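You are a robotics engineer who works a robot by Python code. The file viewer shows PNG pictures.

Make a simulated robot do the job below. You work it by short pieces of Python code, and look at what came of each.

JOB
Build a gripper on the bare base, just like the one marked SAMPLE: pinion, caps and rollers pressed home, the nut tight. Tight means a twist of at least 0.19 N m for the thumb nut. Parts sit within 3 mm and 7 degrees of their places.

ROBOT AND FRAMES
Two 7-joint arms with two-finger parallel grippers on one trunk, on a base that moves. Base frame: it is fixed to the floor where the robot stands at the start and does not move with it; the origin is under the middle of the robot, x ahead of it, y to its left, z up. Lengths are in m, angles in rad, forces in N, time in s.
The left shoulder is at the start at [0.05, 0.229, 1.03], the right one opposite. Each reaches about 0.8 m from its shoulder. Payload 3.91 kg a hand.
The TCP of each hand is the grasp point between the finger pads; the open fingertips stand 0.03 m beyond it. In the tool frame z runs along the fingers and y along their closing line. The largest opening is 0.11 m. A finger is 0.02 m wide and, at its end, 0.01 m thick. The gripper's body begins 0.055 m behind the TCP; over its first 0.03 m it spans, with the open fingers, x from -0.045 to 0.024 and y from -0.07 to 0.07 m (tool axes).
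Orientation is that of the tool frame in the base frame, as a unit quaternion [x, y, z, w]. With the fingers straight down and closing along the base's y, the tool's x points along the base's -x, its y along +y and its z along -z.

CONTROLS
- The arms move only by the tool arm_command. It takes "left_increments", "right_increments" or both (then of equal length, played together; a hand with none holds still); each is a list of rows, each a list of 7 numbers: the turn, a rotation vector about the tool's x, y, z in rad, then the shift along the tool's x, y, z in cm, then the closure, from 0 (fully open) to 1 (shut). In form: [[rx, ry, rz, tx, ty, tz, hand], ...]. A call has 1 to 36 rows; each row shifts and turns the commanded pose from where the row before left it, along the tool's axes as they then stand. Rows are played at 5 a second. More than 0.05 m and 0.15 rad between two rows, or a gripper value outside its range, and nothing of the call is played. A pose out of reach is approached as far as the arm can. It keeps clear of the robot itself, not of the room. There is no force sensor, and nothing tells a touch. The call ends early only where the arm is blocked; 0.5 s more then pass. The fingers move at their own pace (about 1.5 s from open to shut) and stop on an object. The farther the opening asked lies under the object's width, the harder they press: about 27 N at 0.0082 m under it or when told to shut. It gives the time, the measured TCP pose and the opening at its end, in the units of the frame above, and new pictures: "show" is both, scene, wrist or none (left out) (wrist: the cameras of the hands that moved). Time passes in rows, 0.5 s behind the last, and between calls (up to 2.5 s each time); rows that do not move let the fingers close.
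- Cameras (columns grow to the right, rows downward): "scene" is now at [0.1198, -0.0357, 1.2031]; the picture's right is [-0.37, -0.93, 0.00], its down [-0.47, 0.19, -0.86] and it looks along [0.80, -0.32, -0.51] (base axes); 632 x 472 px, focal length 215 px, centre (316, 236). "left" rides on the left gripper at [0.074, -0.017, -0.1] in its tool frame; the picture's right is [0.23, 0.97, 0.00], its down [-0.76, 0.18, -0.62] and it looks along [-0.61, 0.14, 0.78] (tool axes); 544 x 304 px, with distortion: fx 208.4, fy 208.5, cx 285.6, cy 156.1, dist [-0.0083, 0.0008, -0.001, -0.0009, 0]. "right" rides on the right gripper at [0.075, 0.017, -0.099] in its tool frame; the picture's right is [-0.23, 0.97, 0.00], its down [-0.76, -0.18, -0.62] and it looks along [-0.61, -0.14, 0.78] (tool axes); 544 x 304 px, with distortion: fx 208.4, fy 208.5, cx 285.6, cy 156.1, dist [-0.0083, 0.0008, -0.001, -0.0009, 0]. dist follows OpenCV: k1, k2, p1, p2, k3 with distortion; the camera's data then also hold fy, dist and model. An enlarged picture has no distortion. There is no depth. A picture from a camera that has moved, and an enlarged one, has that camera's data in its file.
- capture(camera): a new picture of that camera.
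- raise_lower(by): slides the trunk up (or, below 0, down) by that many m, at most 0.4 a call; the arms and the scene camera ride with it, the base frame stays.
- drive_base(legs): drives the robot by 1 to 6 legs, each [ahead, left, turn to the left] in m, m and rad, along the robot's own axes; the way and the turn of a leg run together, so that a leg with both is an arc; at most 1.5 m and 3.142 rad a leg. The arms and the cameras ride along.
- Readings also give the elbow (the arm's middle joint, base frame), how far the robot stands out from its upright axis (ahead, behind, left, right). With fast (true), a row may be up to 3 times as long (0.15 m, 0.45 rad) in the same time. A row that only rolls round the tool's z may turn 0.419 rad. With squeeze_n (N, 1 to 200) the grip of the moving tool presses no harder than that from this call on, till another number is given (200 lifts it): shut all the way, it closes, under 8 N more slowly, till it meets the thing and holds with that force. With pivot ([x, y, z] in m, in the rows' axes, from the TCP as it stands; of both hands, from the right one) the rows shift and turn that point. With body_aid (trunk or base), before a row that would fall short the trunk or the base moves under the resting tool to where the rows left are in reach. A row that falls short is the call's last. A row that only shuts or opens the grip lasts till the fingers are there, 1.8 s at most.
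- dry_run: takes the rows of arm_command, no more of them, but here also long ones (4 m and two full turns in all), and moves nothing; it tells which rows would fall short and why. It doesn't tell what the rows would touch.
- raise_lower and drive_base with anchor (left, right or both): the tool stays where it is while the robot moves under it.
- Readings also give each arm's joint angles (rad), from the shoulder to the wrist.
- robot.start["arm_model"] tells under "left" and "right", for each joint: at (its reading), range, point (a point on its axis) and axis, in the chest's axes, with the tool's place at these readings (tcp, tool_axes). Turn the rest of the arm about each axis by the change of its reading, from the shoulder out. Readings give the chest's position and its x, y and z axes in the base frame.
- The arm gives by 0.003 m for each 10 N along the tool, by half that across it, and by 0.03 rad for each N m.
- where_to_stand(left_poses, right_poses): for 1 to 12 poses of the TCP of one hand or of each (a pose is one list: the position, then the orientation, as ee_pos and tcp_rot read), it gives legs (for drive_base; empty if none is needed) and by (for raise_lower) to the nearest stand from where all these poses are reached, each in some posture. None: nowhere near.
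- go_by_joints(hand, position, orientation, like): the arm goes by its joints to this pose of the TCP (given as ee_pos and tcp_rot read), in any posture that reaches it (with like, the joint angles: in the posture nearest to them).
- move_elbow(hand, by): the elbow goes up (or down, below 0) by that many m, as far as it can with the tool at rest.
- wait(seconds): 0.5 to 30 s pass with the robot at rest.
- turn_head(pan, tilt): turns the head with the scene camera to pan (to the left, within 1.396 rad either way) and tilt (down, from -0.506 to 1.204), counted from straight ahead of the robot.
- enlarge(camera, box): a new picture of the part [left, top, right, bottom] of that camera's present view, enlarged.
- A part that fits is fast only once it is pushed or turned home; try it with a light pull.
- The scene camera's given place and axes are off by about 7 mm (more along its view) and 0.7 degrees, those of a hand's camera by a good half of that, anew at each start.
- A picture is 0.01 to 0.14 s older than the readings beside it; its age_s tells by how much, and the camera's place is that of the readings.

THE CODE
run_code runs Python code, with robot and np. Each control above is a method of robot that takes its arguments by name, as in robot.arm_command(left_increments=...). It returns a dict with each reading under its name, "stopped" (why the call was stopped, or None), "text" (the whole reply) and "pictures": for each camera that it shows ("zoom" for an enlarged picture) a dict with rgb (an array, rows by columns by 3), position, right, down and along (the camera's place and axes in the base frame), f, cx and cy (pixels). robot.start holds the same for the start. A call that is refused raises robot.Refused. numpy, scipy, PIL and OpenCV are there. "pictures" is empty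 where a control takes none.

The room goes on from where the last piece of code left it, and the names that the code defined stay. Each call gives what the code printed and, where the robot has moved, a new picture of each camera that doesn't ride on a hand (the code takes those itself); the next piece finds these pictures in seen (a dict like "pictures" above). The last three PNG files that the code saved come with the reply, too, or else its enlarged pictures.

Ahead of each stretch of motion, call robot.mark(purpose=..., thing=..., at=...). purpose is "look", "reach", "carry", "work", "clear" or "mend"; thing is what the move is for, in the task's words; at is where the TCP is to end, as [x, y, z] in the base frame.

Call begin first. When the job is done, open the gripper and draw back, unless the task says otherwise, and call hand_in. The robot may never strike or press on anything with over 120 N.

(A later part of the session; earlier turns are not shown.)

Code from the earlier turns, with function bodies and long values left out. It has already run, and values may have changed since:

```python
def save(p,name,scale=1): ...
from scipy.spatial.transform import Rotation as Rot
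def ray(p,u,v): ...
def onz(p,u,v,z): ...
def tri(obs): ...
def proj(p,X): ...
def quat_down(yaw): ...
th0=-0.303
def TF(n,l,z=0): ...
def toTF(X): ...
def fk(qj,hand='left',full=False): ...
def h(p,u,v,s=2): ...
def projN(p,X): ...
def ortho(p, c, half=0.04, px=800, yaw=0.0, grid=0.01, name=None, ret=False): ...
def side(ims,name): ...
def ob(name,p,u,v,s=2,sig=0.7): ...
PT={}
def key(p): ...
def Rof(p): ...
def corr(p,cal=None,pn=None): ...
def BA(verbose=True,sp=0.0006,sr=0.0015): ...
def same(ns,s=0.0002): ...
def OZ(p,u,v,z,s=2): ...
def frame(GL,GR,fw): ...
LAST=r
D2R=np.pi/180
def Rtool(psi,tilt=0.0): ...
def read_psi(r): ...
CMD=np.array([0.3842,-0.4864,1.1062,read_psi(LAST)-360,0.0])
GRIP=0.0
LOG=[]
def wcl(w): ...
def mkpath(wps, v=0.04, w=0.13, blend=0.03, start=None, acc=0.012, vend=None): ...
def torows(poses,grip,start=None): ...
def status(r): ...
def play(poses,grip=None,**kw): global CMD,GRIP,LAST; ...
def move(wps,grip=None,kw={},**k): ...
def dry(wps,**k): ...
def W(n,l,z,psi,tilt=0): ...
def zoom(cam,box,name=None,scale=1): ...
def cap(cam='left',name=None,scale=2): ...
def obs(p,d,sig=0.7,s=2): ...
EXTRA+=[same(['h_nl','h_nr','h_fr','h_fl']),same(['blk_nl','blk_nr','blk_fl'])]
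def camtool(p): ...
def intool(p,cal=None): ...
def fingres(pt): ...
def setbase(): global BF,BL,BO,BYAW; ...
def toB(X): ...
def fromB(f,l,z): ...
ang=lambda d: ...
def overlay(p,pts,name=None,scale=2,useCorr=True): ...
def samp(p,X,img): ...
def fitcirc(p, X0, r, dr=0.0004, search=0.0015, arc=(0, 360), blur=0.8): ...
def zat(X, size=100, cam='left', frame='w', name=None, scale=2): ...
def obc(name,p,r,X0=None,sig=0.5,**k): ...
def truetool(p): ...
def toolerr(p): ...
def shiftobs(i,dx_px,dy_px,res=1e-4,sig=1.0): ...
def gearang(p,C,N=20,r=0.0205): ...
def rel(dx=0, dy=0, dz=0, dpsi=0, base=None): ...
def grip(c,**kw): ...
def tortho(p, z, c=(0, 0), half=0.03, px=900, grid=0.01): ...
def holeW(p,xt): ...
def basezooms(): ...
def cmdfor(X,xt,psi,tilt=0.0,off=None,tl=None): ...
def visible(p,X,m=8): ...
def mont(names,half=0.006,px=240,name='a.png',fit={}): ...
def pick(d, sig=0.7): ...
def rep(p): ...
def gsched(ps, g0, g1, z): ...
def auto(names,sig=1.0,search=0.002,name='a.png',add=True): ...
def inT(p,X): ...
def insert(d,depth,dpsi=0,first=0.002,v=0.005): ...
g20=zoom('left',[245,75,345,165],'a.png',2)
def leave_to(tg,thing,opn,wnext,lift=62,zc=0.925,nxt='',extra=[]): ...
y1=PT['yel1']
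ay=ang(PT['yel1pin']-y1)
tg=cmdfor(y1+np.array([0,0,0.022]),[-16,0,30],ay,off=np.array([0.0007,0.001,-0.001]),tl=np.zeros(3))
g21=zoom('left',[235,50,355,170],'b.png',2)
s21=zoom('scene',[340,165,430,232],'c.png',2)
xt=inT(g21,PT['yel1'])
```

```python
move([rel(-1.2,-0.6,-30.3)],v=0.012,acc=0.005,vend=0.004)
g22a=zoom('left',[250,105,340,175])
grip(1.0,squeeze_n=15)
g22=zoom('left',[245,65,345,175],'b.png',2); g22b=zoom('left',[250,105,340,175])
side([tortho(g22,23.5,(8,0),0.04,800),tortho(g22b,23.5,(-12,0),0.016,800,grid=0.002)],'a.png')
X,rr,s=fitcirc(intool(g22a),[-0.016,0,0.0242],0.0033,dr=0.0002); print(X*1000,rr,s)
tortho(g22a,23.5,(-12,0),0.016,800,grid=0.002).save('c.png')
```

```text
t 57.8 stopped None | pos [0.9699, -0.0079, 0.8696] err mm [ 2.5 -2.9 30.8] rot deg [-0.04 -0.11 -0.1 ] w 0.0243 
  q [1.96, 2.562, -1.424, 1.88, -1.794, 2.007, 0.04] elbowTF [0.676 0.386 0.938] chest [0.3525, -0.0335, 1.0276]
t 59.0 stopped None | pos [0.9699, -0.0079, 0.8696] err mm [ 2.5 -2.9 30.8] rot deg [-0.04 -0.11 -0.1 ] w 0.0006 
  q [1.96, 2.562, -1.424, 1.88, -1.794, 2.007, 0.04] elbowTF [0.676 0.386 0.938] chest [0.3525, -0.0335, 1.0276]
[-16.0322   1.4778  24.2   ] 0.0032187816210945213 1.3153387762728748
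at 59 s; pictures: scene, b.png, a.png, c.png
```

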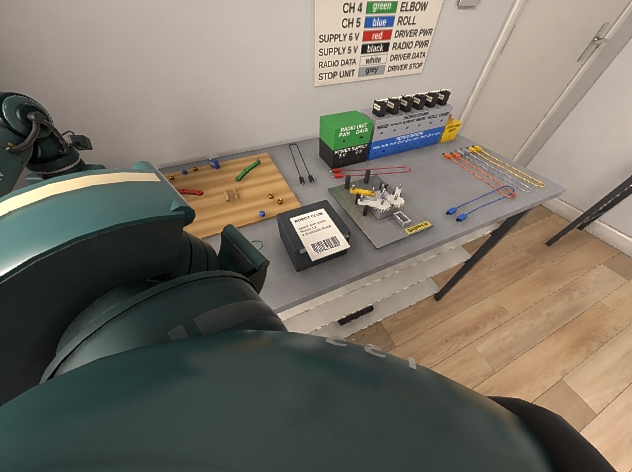

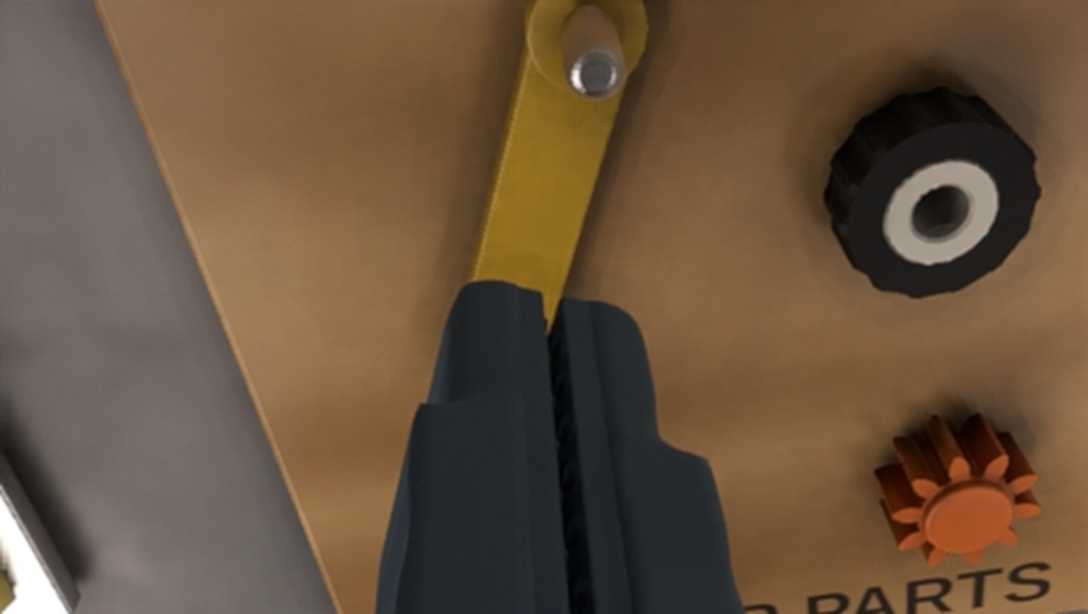

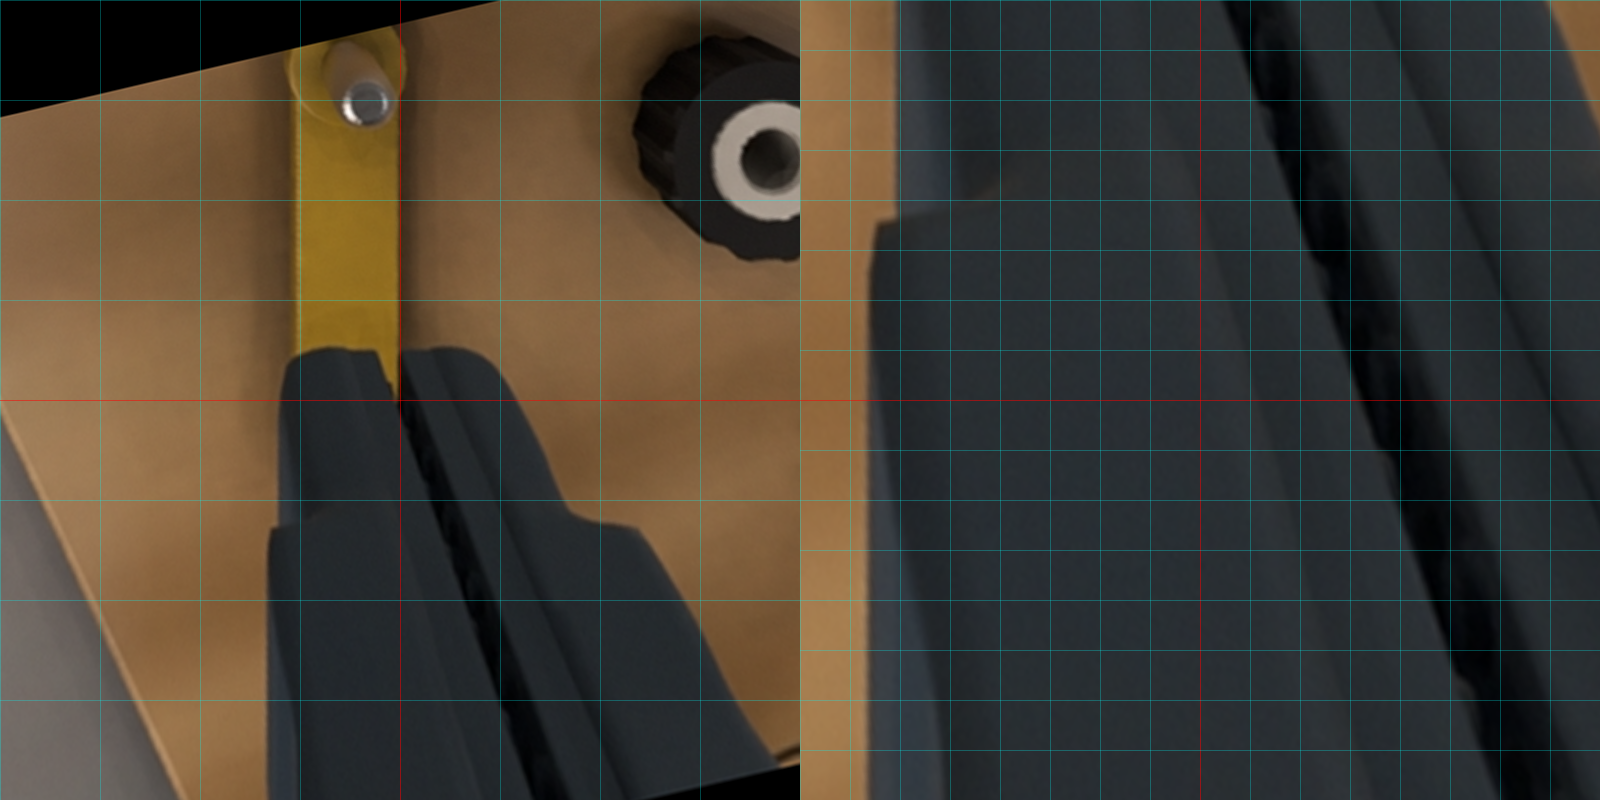

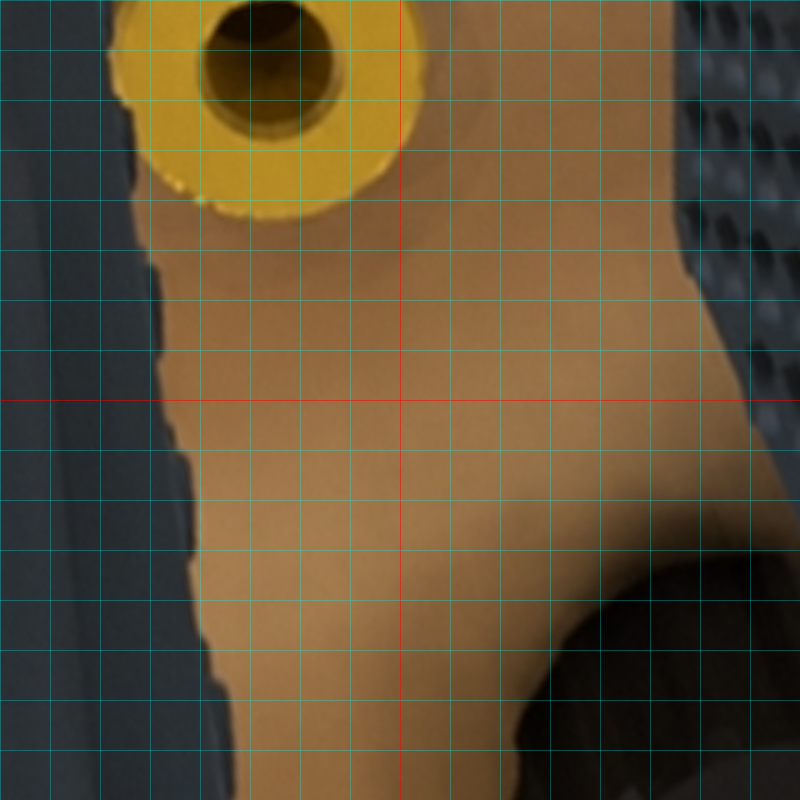

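```python
print(LOG[-2][1]['text']); print(LOG[-3][1]['text'])
CMD=LOG[-3][0].copy()
dry([rel(0,0,-30)]); dry([rel(0,0,-3)]); dry([rel(0,0,30)]); dry([rel(15,0,0)]); dry([rel(15,0,-30)]);dry([rel(34,0,-30)])
```

```text
clock: 57.8
left_ee_pos: [0.9699, -0.0079, 0.8696]
left_tcp_rot: [0.936, -0.353, 0.001, 0.0]
left_gripper_width: 0.0243
left_joint angles: [1.96, 2.562, -1.424, 1.88, -1.794, 2.007, 0.04]
left_elbow: [0.7604, 0.1667, 0.9377]
left hand out of reach, approached as far as the arm can: row 1 (row 1: joint 2, 6 at its end (1 is at the shoulder); short by 0.005 m and 0.0 rad)
right_ee_pos: [0.066, -0.421, 1.0815]
right_tcp_rot: [0.688, 0.725, 0.0, 0.001]
right_gripper_width: 0.11
right_joint angles: [-0.234, 2.278, 0.63, 1.805, -0.829, 1.667, -2.559]
right_elbow: [-0.0986, -0.1733, 1.229]
left joints allow a turn about the tool's z of: [2.967, -2.967]
trunk travel left (down, up): [-0.25, 0.253]
robot x, y, heading: [0.3506, -0.0339, -1.516]
stands out: [0.418, 0.295, 0.708, 0.532]
chest position: [0.3525, -0.0335, 1.0276]
chest axes: [[0.0529, -0.9986, 0.0], [0.9986, 0.0529, 0.0], [0.0, 0.0, 1.0]]
head pan, tilt: [0.799, 0.85]
clock: 57.5
left_ee_pos: [0.9699, -0.0078, 0.8696]
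left_tcp_rot: [0.936, -0.353, 0.001, 0.0]
left_gripper_width: 0.0243
left_joint angles: [1.962, 2.562, -1.424, 1.88, -1.794, 2.009, 0.04]
left_elbow: [0.7565, 0.1669, 0.9357]
right_ee_pos: [0.0659, -0.421, 1.0815]
right_tcp_rot: [0.688, 0.725, 0.0, 0.001]
right_gripper_width: 0.11
right_joint angles: [-0.234, 2.278, 0.63, 1.803, -0.829, 1.667, -2.559]
right_elbow: [-0.0986, -0.1733, 1.229]
left joints allow a turn about the tool's z of: [0.0, 0.0]
trunk travel left (down, up): [-0.25, 0.253]
robot x, y, heading: [0.3506, -0.0339, -1.516]
stands out: [0.418, 0.295, 0.708, 0.532]
chest position: [0.3525, -0.0335, 1.0276]
chest axes: [[0.0529, -0.9986, 0.0], [0.9986, 0.0529, 0.0], [0.0, 0.0, 1.0]]
head pan, tilt: [0.799, 0.85]
3 rows: left hand would fall short: row 2 (row 2: joint 2, 6 at its end (1 is at the shoulder); short by 0.016 m and 0.0 rad; another posture of the arm reaches the last pose; with body_aid the robot looks for a place from which the rows are in reach)
1 rows: every row is in reach
3 rows: every row is in reach
2 rows: every row is in reach
3 rows: every row is in reach
3 rows: every row is in reach
at 59 s; pictures: scene
```

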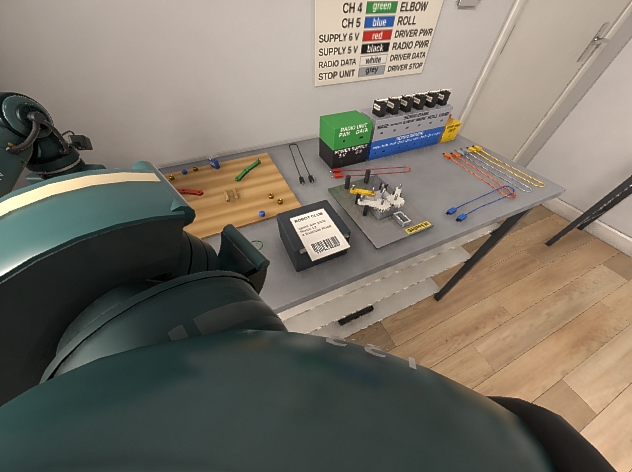

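```python
def play(poses,grip=None,check=True,**kw):
    global CMD,GRIP,LAST
    grip=GRIP if grip is None else grip
    g=list(grip) if hasattr(grip,'__len__') else [grip]*len(poses)
    for i in range(0,len(poses),36):
        ps=poses[i:i+36]; rows=torows(ps,g[i:i+36])
        if check:
            d=robot.dry_run(left_increments=rows)
            if 'every row is in reach' not in d['text']: raise RuntimeError('dry run: '+d['text'])
        r=robot.arm_command(left_increments=rows,**kw)
        CMD=np.array(ps[-1],float); GRIP=g[i:i+36][-1]; LAST=r; LOG.append((CMD.copy(),r))
        if r['stopped'] or 'out of reach' in r['text'] or 'short' in r['text']: print('!!!! STOPPED',r['text']); raise RuntimeError('stopped')
    status(r); return r
robot.mark(purpose='mend',thing='second yellow link',at=[0.9699,-0.0079,0.8696])
r=robot.drive_base(legs=[[0.019,-0.008,0.2]],anchor='left'); print(r['text']); LAST=r
print(toTF(np.array(r['chest position'])),toTF(np.array(r['left_elbow'])),read_psi(r),CMD)
```

```text
clock: 61.3
left_ee_pos: [0.969, -0.0084, 0.8697]
left_tcp_rot: [0.936, -0.351, -0.003, -0.001]
left_gripper_width: 0.0006
left_joint angles: [2.014, 2.321, -1.576, 1.881, -1.77, 1.972, 0.124]
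left_elbow: [0.7709, 0.1872, 0.9468]
right_ee_pos: [0.1429, -0.4896, 1.0821]
right_tcp_rot: [0.613, 0.79, 0.0, 0.0]
right_gripper_width: 0.11
right_joint angles: [-0.236, 2.274, 0.627, 1.813, -0.834, 1.658, -2.555]
right_elbow: [-0.0671, -0.2792, 1.2327]
trunk travel left (down, up): [-0.252, 0.251]
robot x, y, heading: [0.3453, -0.0562, -1.319]
stands out: [0.418, 0.295, 0.696, 0.533]
chest position: [0.348, -0.0544, 1.0326]
chest axes: [[0.2488, -0.9686, 0.0002], [0.9686, 0.2488, 0.0], [0.0, 0.0002, 1.0]]
head pan, tilt: [0.799, 0.85]
[0.3484 0.0519 1.0326] [0.6799 0.4087 0.9468] -23.751511660121956 [  0.9679  -0.0062   0.8691 -23.8684   0.    ]
at 61 s; pictures: scene
```

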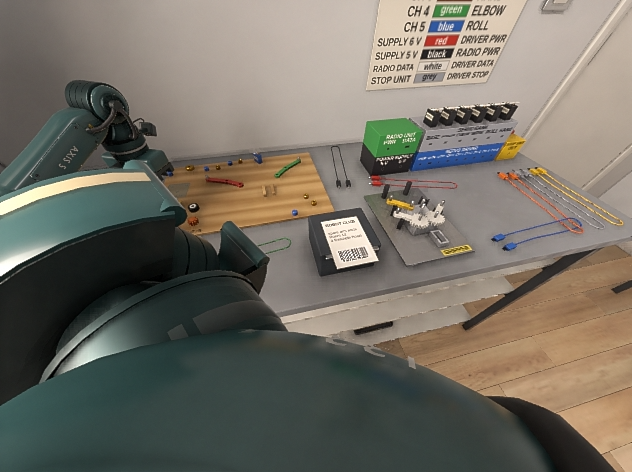

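```python
r=robot.move_elbow(hand='left',by=0.11); LAST=r; print(r['text']); status(r)
g23=zoom('left',[235,50,355,170],'b.png',2)
auto(['roller2'],search=0.003)
```

```text
clock: 62.5
left_ee_pos: [0.9691, -0.0083, 0.8699]
left_tcp_rot: [0.936, -0.351, -0.003, -0.002]
left_gripper_width: 0.0006
left_joint angles: [1.494, 2.337, -1.471, 1.881, -1.506, 1.606, 0.148]
left_elbow: [0.7609, 0.2097, 1.0516]
right_ee_pos: [0.1429, -0.4899, 1.0823]
right_tcp_rot: [0.613, 0.79, 0.0, 0.0]
right_gripper_width: 0.11
right_joint angles: [-0.234, 2.274, 0.621, 1.815, -0.833, 1.655, -2.557]
right_elbow: [-0.0668, -0.2827, 1.2309]
trunk travel left (down, up): [-0.252, 0.251]
robot x, y, heading: [0.3453, -0.0563, -1.319]
stands out: [0.418, 0.295, 0.696, 0.533]
chest position: [0.3468, -0.0551, 1.0319]
chest axes: [[0.2488, -0.9685, 0.0], [0.9685, 0.2488, 0.0002], [-0.0002, -0.0001, 1.0]]
head pan, tilt: [0.799, 0.85]
t 62.5 stopped None | pos [0.9691, -0.0083, 0.8699] err mm [ 1.2 -2.1  0.8] rot deg [0.34 0.24 0.12] w 0.0006 
  q [1.494, 2.337, -1.471, 1.881, -1.506, 1.606, 0.148] elbowTF [0.664 0.427 1.052] chest [0.3468, -0.0551, 1.0319]
roller2 score 9.6 d [-0.95  1.55  0.  ]
at 63 s; pictures: scene, b.png, a.png
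```

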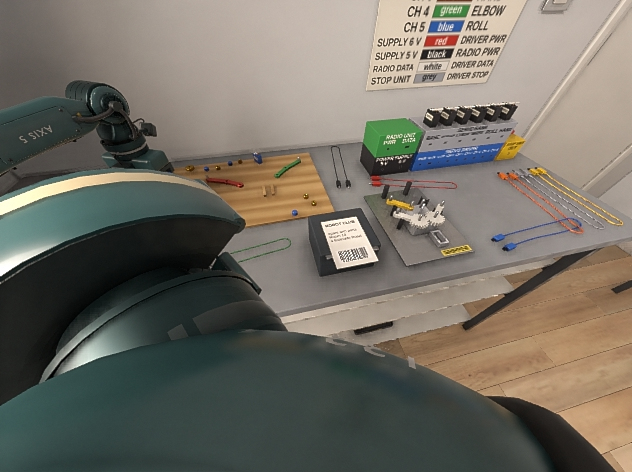

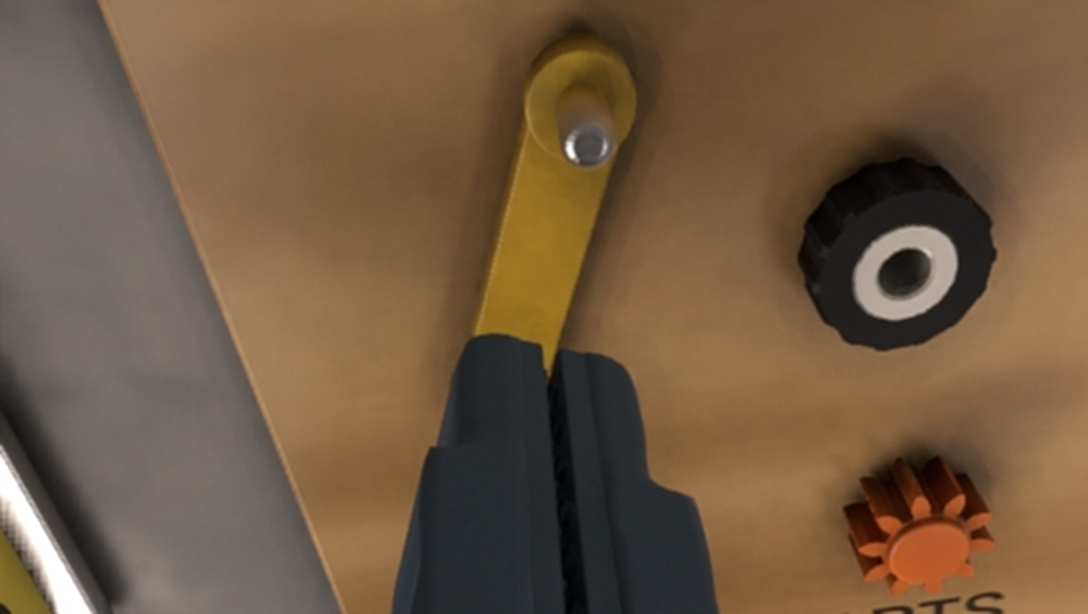

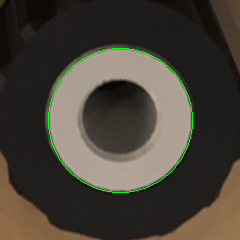

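```python
obs(g23,dict(yel1pin=(588,144),pinion=(926,553)),0.8)
robot.mark(purpose='reach',thing='second yellow link',at=[0.9685,-0.0075,0.8395])
ps=mkpath([rel(-1.2,-0.9,-30.3)],v=0.008,acc=0.002,vend=0.004); print(len(ps))
play(ps,wcl(0.024))
g22a=zoom('left',[250,105,340,175]); g22c=zoom('left',[245,65,345,175],'b.png',2)
X,rr,s=fitcirc(intool(g22a),[-0.016,0,0.0242],0.0033,dr=0.0002); print(X*1000,rr,s)
side([tortho(g22c,23.5,(8,0),0.04,800),tortho(g22a,23.5,(-12,0),0.016,800,grid=0.002)],'a.png')
```

```text
6
t 64.1 stopped None | pos [0.9704, -0.0068, 0.8388] err mm [ 2.8 -2.  -0. ] rot deg [0.23 0.28 0.12] w 0.0235 
  q [1.504, 2.34, -1.569, 1.885, -1.541, 1.518, 0.145] elbowTF [0.663 0.422 1.044] chest [0.3469, -0.0551, 1.0319]
[-16.6611  -0.4119  24.2   ] 0.0035708317650123876 7.086357179161313
at 64 s; pictures: scene, b.png, a.png
```

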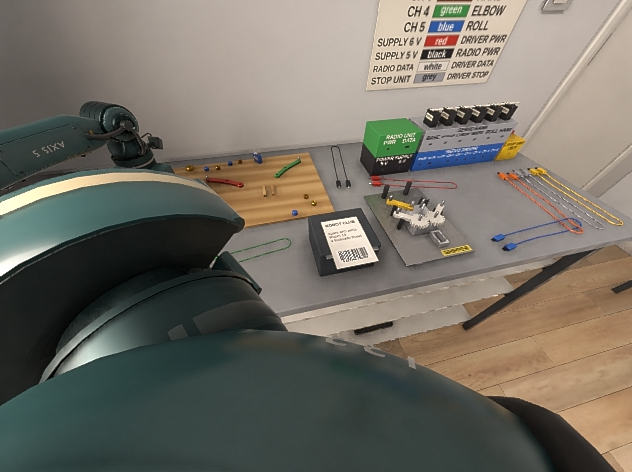

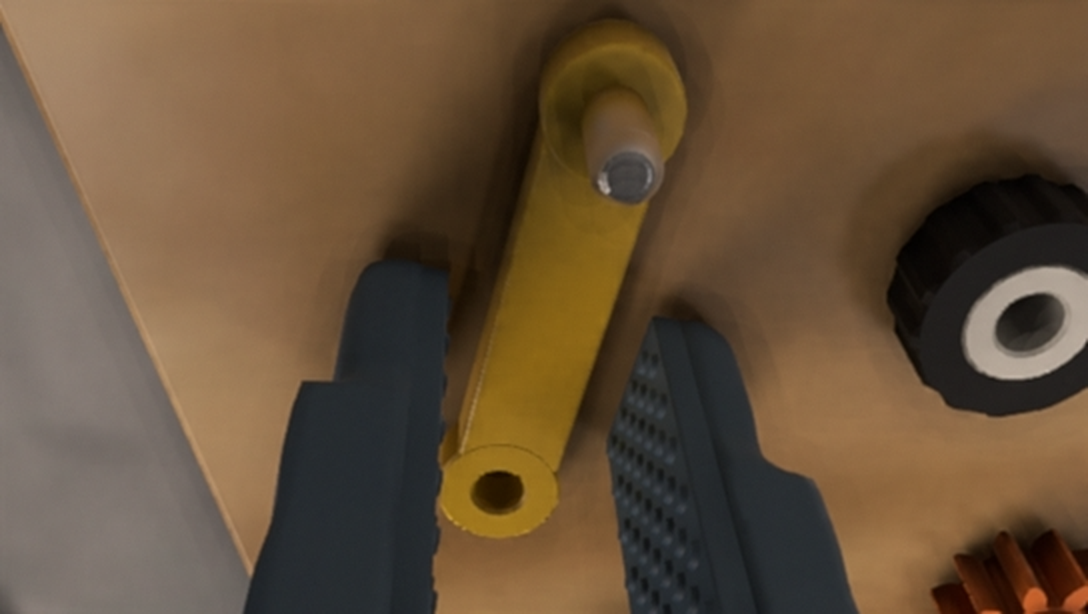

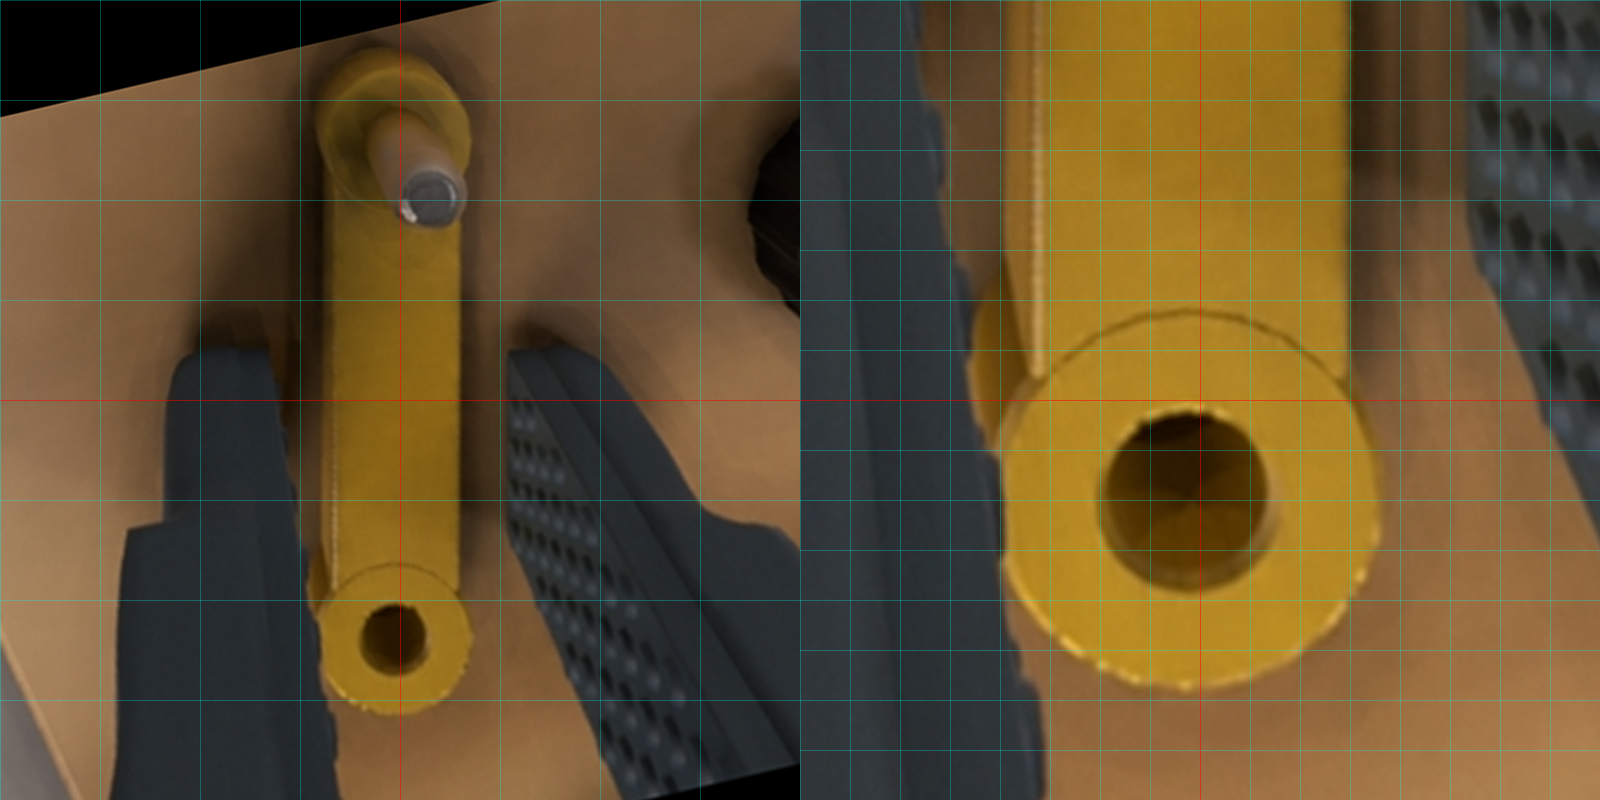

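```python
uvh=projN(intool(g22a),[-0.0160,-0.0004,0.0235])
for z in (23,23.5,24,24.5,25):
    a=onz(intool(g22a),*uvh,z/1000); b=onz(intool(g22c),*h(g22c,629,177)[1:],(z-14.8)/1000); print(z,a*1000,b*1000,np.linalg.norm((a-b)[:2])*1000)
grip(1.0,squeeze_n=15)
g22=zoom('left',[245,65,345,175],'b.png',2); g22b=zoom('left',[250,105,340,175])
side([tortho(g22,24,(8,0),0.04,800),tortho(g22b,24,(-12,0),0.016,800,grid=0.002)],'a.png')
```

```text
23 [-15.6274  -0.4923  23.    ] [33.8234 -0.0822  8.2   ] 49.45245353952474
23.5 [-16.   -0.4  23.5] [33.6372  0.0253  8.7   ] 49.63898279648778
24 [-16.3726  -0.3077  24.    ] [33.4509  0.1328  9.2   ] 49.8255158043673
24.5 [-16.7453  -0.2154  24.5   ] [33.2647  0.2404  9.7   ] 50.012052521193176
25 [-17.1179  -0.1231  25.    ] [33.0785  0.3479 10.2   ] 50.198592905618376
t 65.2 stopped None | pos [0.9704, -0.0066, 0.8386] err mm [ 2.8 -1.8 -0.2] rot deg [0.23 0.28 0.12] w 0.0122 
  q [1.504, 2.34, -1.571, 1.885, -1.541, 1.518, 0.145] elbowTF [0.663 0.422 1.044] chest [0.3469, -0.0551, 1.0319]
at 65 s; pictures: scene, b.png, a.png
```

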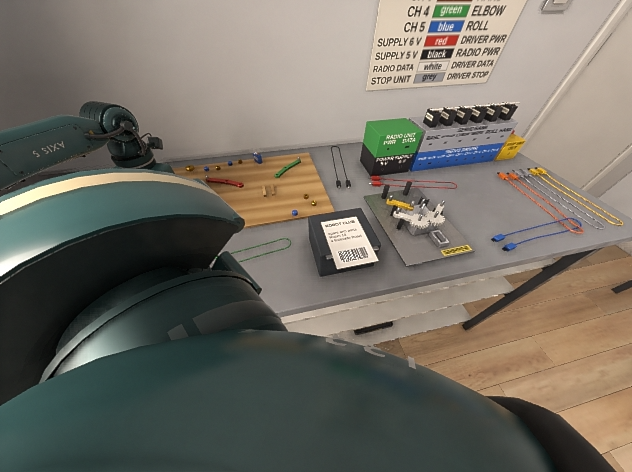

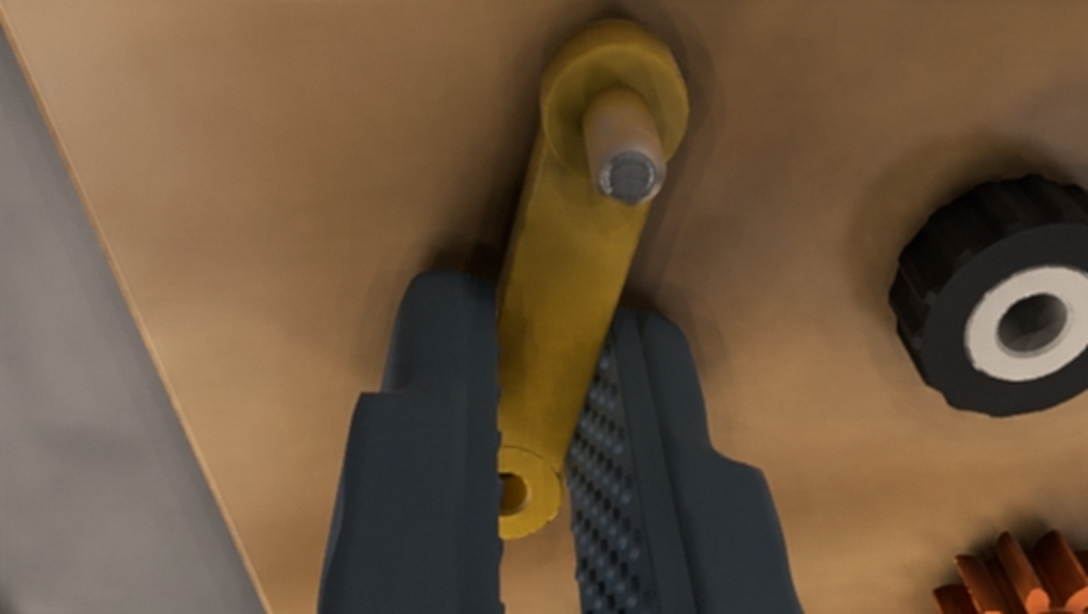

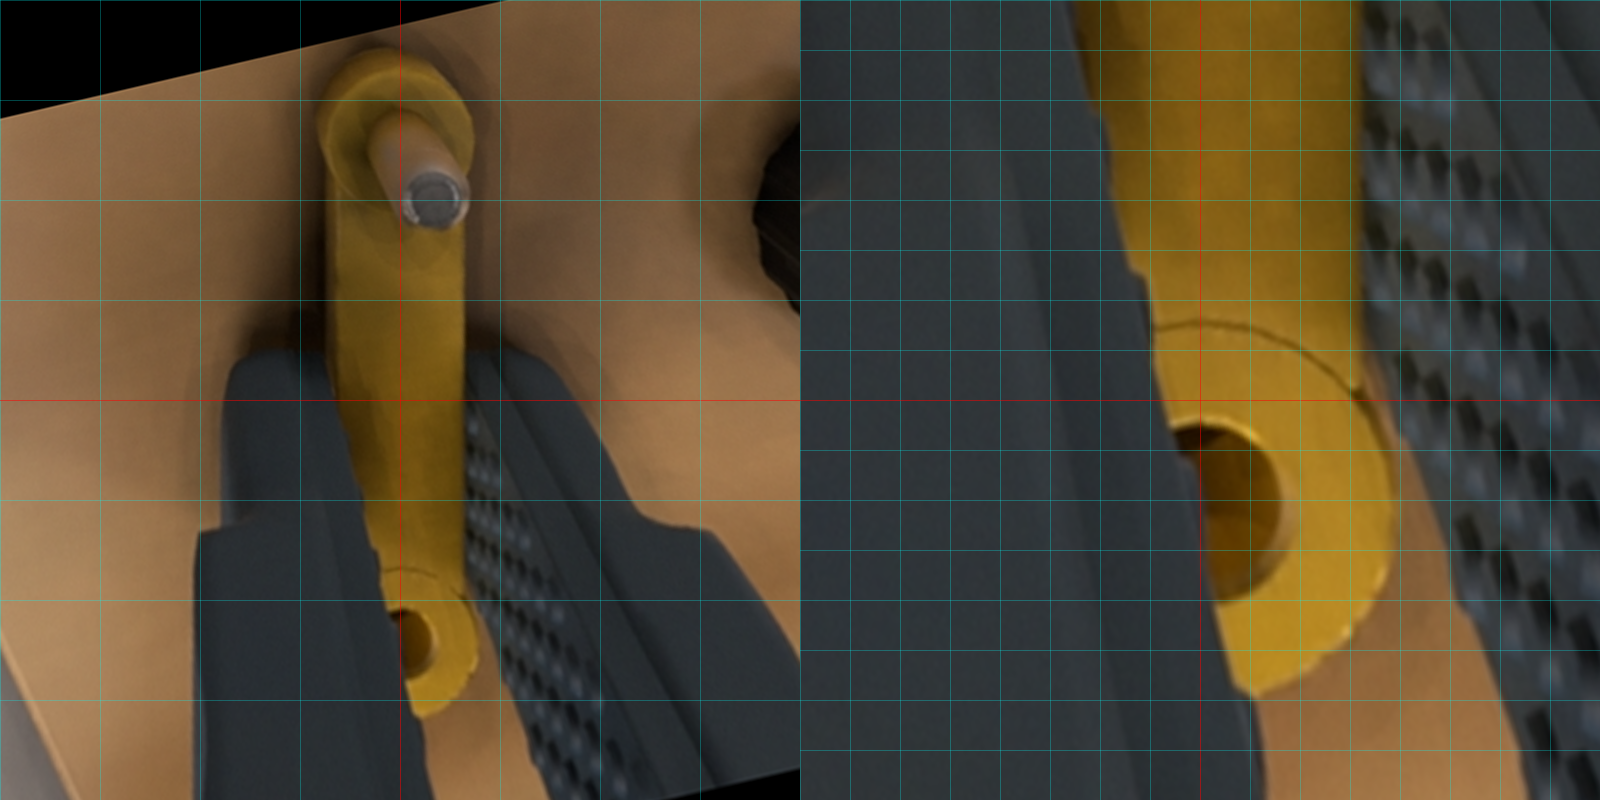

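```python
setbase(); BY=(BYAW-th0)/D2R
OFFB=np.array([0.0028,-0.0012,-0.0005])
HX=[-16.4,0.1,32.0]
tg=cmdfor(PT['YR']+np.array([0,0,0.007]),HX,BY-50)
up=rel(dz=90); pre=tg.copy(); pre[2]=0.94
robot.mark(purpose='carry',thing='second yellow link',at=[float(tg[0]),float(tg[1]),0.869])
move([up,pre,tg],blend=0.03,vend=0.006)
l24=cap('left','b.png'); g24=zoom('left',[250,105,340,175]); 
def szoom(X=None,size=90,name='c.png'): return zat(fromB(40,0,850) if X is None else X,size,'scene',name=name)
s24=szoom()
def mont2(names,**k):
    base=cap('left'); mont([n for n in names if visible(base,PT[n])],**k)
mont2(['YL','GL','GR','screw','h_fr','h_nr','h_nl','h_fl','postL','postR'],half=0.009,px=300)
```

```text
t 70.2 stopped None | pos [0.652, -0.5624, 0.9006] err mm [ 1.2 -3.  -0.7] rot deg [0.6  0.29 0.03] w 0.0122 
  q [1.602, 0.471, -1.429, 1.197, -1.592, 1.731, 0.888] elbowTF [ 0.821 -0.048  1.045] chest [0.3469, -0.0551, 1.0321]
at 70 s; pictures: scene, b.png, c.png, a.png
```

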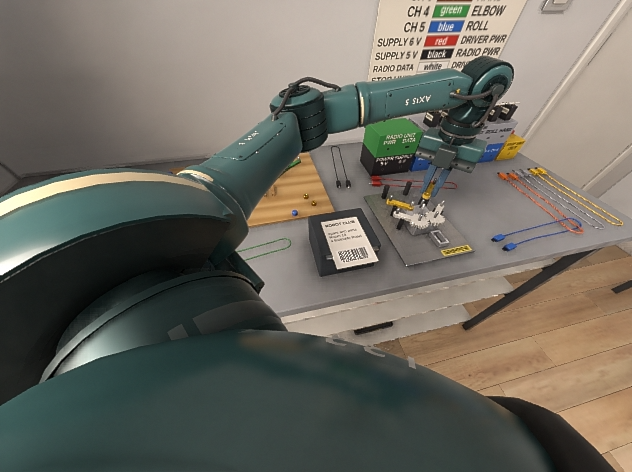

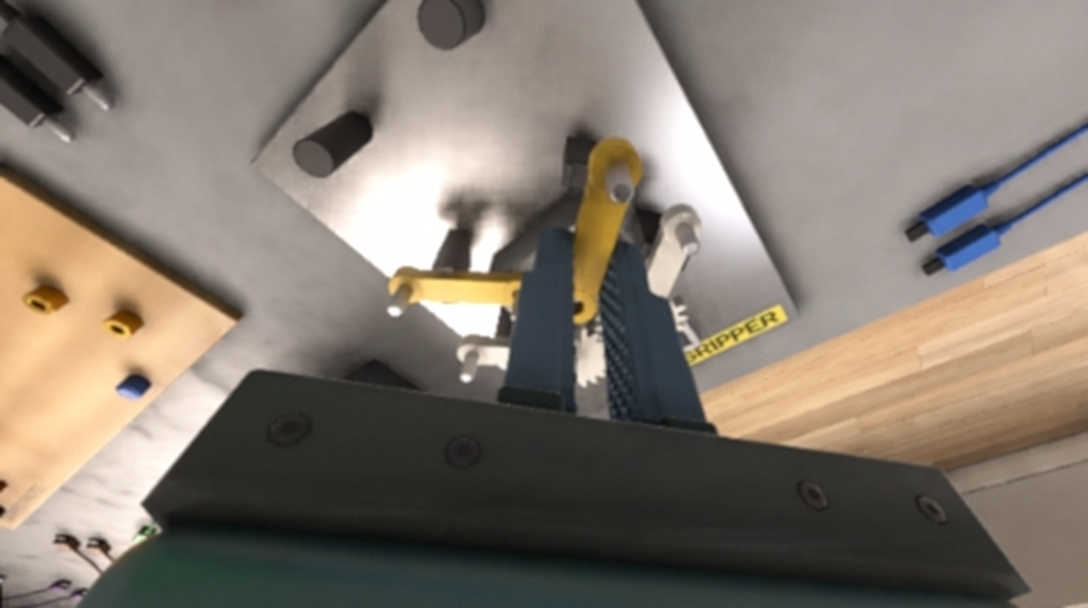

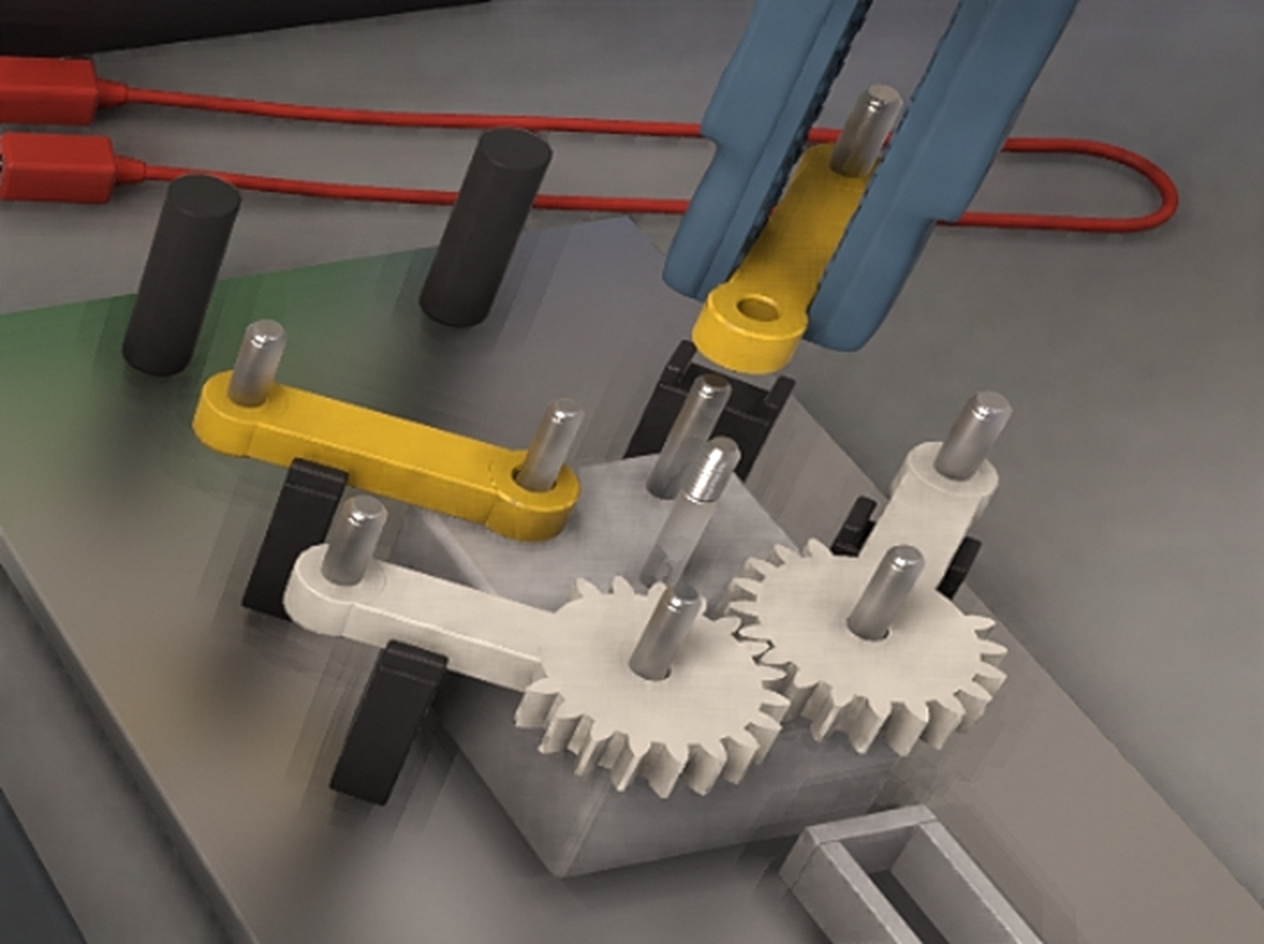

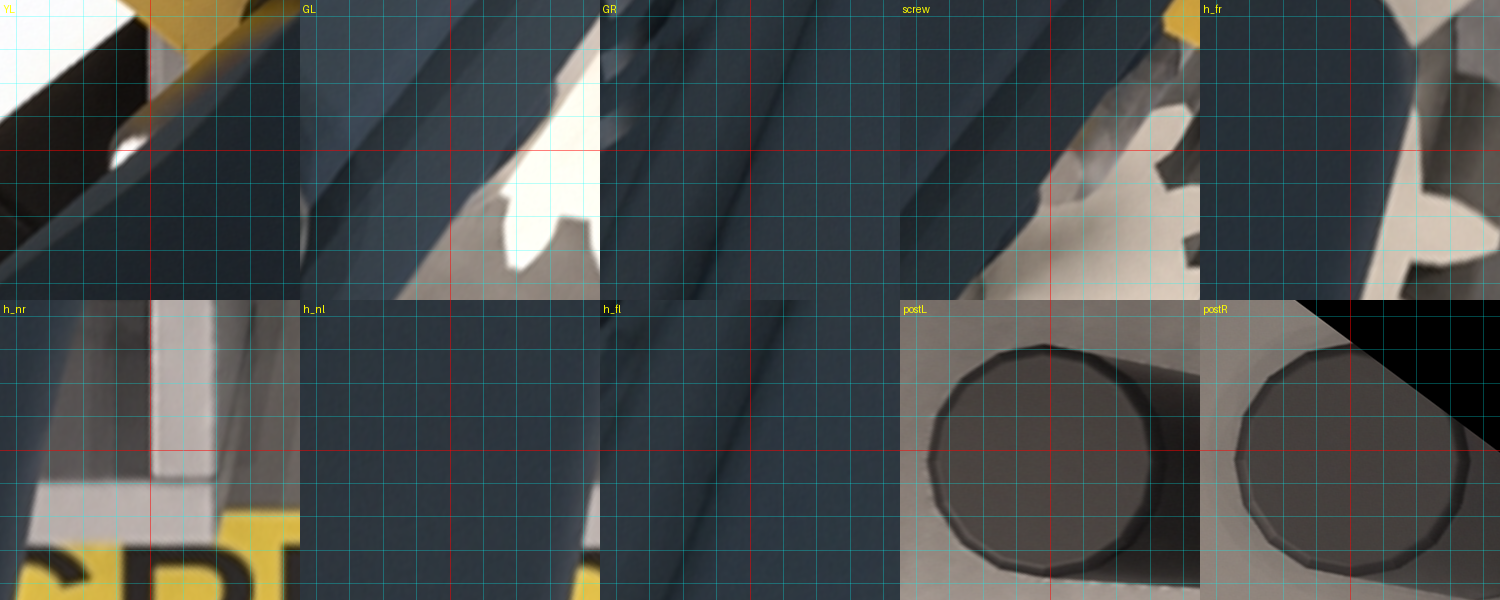

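```python
pick(dict(postL=(1042,460),postR=(1351,460),h_nr=(151,480)),0.8)
obs(s24,dict(YL=(567,406),YR=(712,383),screw=(724,446),GL=(684,593),GR=(905,554),postL=(203,197),postR=(515,150),pGL=(366,507),pYL=(266,330),pGR=(991,401)))
obs(s21,dict(YL=(479,316),YR=(606,276),screw=(624,332),GL=(606,475),GR=(800,413),postL=(116,162),postR=(397,84),pGL=(309,433),pYL=(193,277),pGR=(853,265)))
PT['pYL']=fromB(78,52.3,860.7); PT['pGR']=fromB(32.3,-58.4,860.7)
mont(['pGL','pYL','pGR','sp3','sp4'],half=0.009,px=300)
tortho(g24,24,(-12,0),0.016,800,grid=0.002).save('b.png')
```

```text
at 70 s; pictures: a.png, b.png
```

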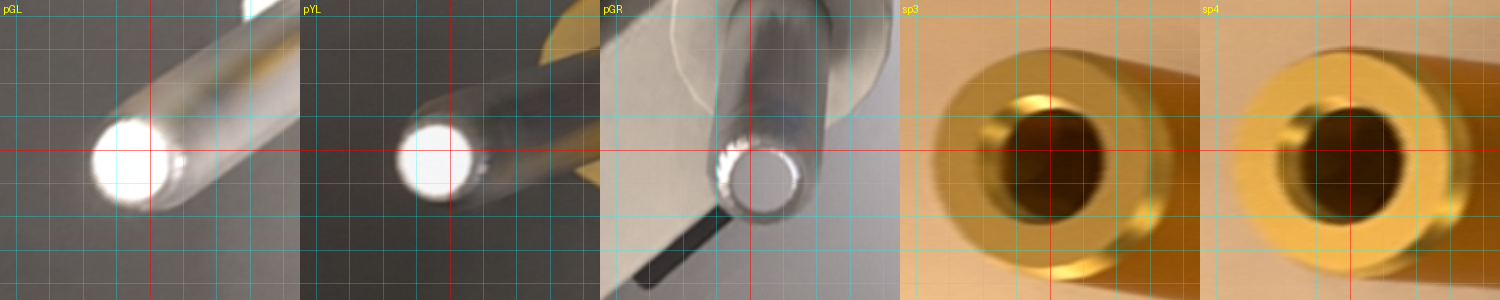

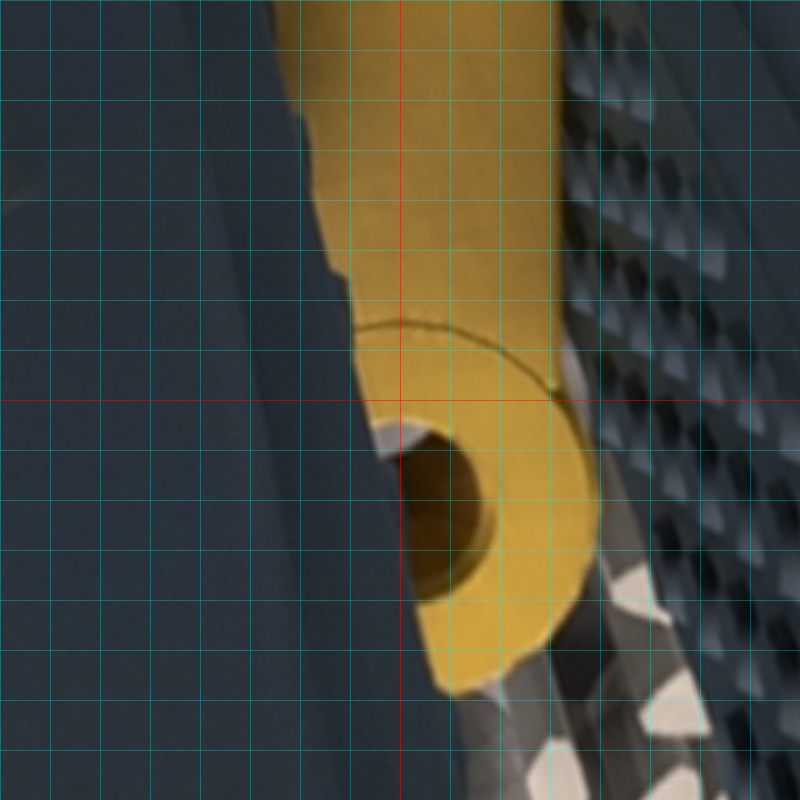

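```python
pick(dict(pGL=(133,160),pYL=(437,160),pGR=(763,180)),0.7); pick(dict(sp3=(1041,161),sp4=(1341,161)),1.2)
EXTRA.append(same(['pGL','pYL','pGR'],0.00015))
sd=BA(); setbase(); rep(g24)
uv=projN(intool(g24),[-0.0164,0.0001,0.024])
H,e=tri([(corr(g24),*uv),h(corr(s24),758,308)]); print('hole top by two views',toB(H),inT(g24,H),e)
print('one view',toB(holeW(g24,[-16.4,0.1,24])),toB(holeW(g24,[-16.4,0.1,32])),'YR',toB(PT['YR']),(BYAW-th0)/D2R)
for n in ('pGL','pYL','pGR','GL','GR','YL','postL','postR','screw'): print(n,toB(PT[n]))
```

```text
rms 0.6441222480684158
scene [-2.2215 -7.5393 -9.2158 -1.9456  5.2281  1.5528] sd [0.7319 0.7745 0.6184 1.1576 1.1738 0.899 ]
left [-5.7552 -2.5182  3.7024  3.3273  3.8929  0.6041] sd [0.1538 0.202  0.4715 1.0847 0.8581 0.8358]
right [-0.3443  4.9273  3.9033 -1.3033  7.276  -3.2829] sd [1.3242 1.5817 0.8434 3.5692 2.9274 2.0772]
  big cap1 left 263 289 [-0.8813  2.5053]
  big h_fr left 160 228 [ 2.1059 -2.8615]
  big cap3 left 517 247 [0.0555 2.6419]
toolerr [ 1.97 -2.91 -0.75] [0.55 0.4  0.05] PN [ 0.43  0.04 -0.9   0.39 -1.09 -0.28]
hole top by two views [ 46.3142 -16.1001 877.5201] [-15.7789  -0.0429  23.1679] [np.float64(1.3154831440446202e-05), np.float64(1.315483144061762e-05)]
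one view [ 45.7975 -15.7104 876.6956] [ 45.7225 -15.6522 868.6962] YR [ 46.1101 -14.0376 862.1632] 1.0237253144104759
pGL [ 32.3407  58.176  860.9235]
pYL [ 78.3995  52.5589 860.9503]
pGR [ 31.8172 -58.9468 860.8711]
GL [ -0.0387  20.2725 862.3383]
GR [  0.0387 -20.2725 862.2885]
YL [ 45.9112  13.9282 862.3527]
postL [135.1129  33.0289 846.1029]
postR [135.1053 -33.105  846.0754]
screw [ 25.0203  -0.0605 868.5059]
at 70 s; pictures: none, as the robot has not moved
```

```python
RTR=Rot.from_rotvec(np.array([0.33,0.12,0])*D2R); RTR_NEW=None
def torows(poses,grip,start=None):
    prev=CMD if start is None else start; rows=[]
    g=grip if hasattr(grip,'__len__') else [grip]*len(poses)
    Ra=RTR; Rb=RTR if RTR_NEW is None else RTR_NEW
    for p,gg in zip(poses,g):
        R0,R1=Ra*Rtool(*prev[3:]),Rb*Rtool(*p[3:]); Ra=Rb
        rows.append([float(a) for a in np.r_[(R0.inv()*R1).as_rotvec(),R0.inv().apply(p[:3]-prev[:3])*100,gg]]); prev=p
    return rows
def trimmed(fn,delta_deg):
    global RTR,RTR_NEW
    RTR_NEW=Rot.from_rotvec(np.array(delta_deg)*D2R)*RTR
    try: r=fn(); RTR=RTR_NEW
    finally: RTR_NEW=None
    return r
dl=np.array([-0.45,-0.33,0]); sh=np.cross(dl*D2R,Rtool(CMD[3]).apply([-0.0164,0,0.032]))
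d=(0.05*BF+1.8*BL)/1000-sh; print(d,sh)
t=CMD.copy(); t[:3]+=np.array([d[0],d[1],-0.0050]); 
trimmed(lambda:move([t],v=0.003,acc=0.003),dl)
s25=szoom(); g25=cap('left')
mont(['pGL','pYL','pGR','postL','postR'],half=0.009,px=300)
```

```text
[0.0004 0.002  0.0002] [ 0.0002 -0.0003 -0.0002]
t 70.8 stopped None | pos [0.6528, -0.5614, 0.8953] err mm [ 1.6 -3.9 -1. ] rot deg [-0.16 -0.03  0.03] w 0.0122 
  q [1.593, 0.489, -1.431, 1.229, -1.602, 1.716, 0.901] elbowTF [ 0.825 -0.045  1.043] chest [0.3469, -0.055, 1.0321]
at 71 s; pictures: scene, c.png, a.png
```

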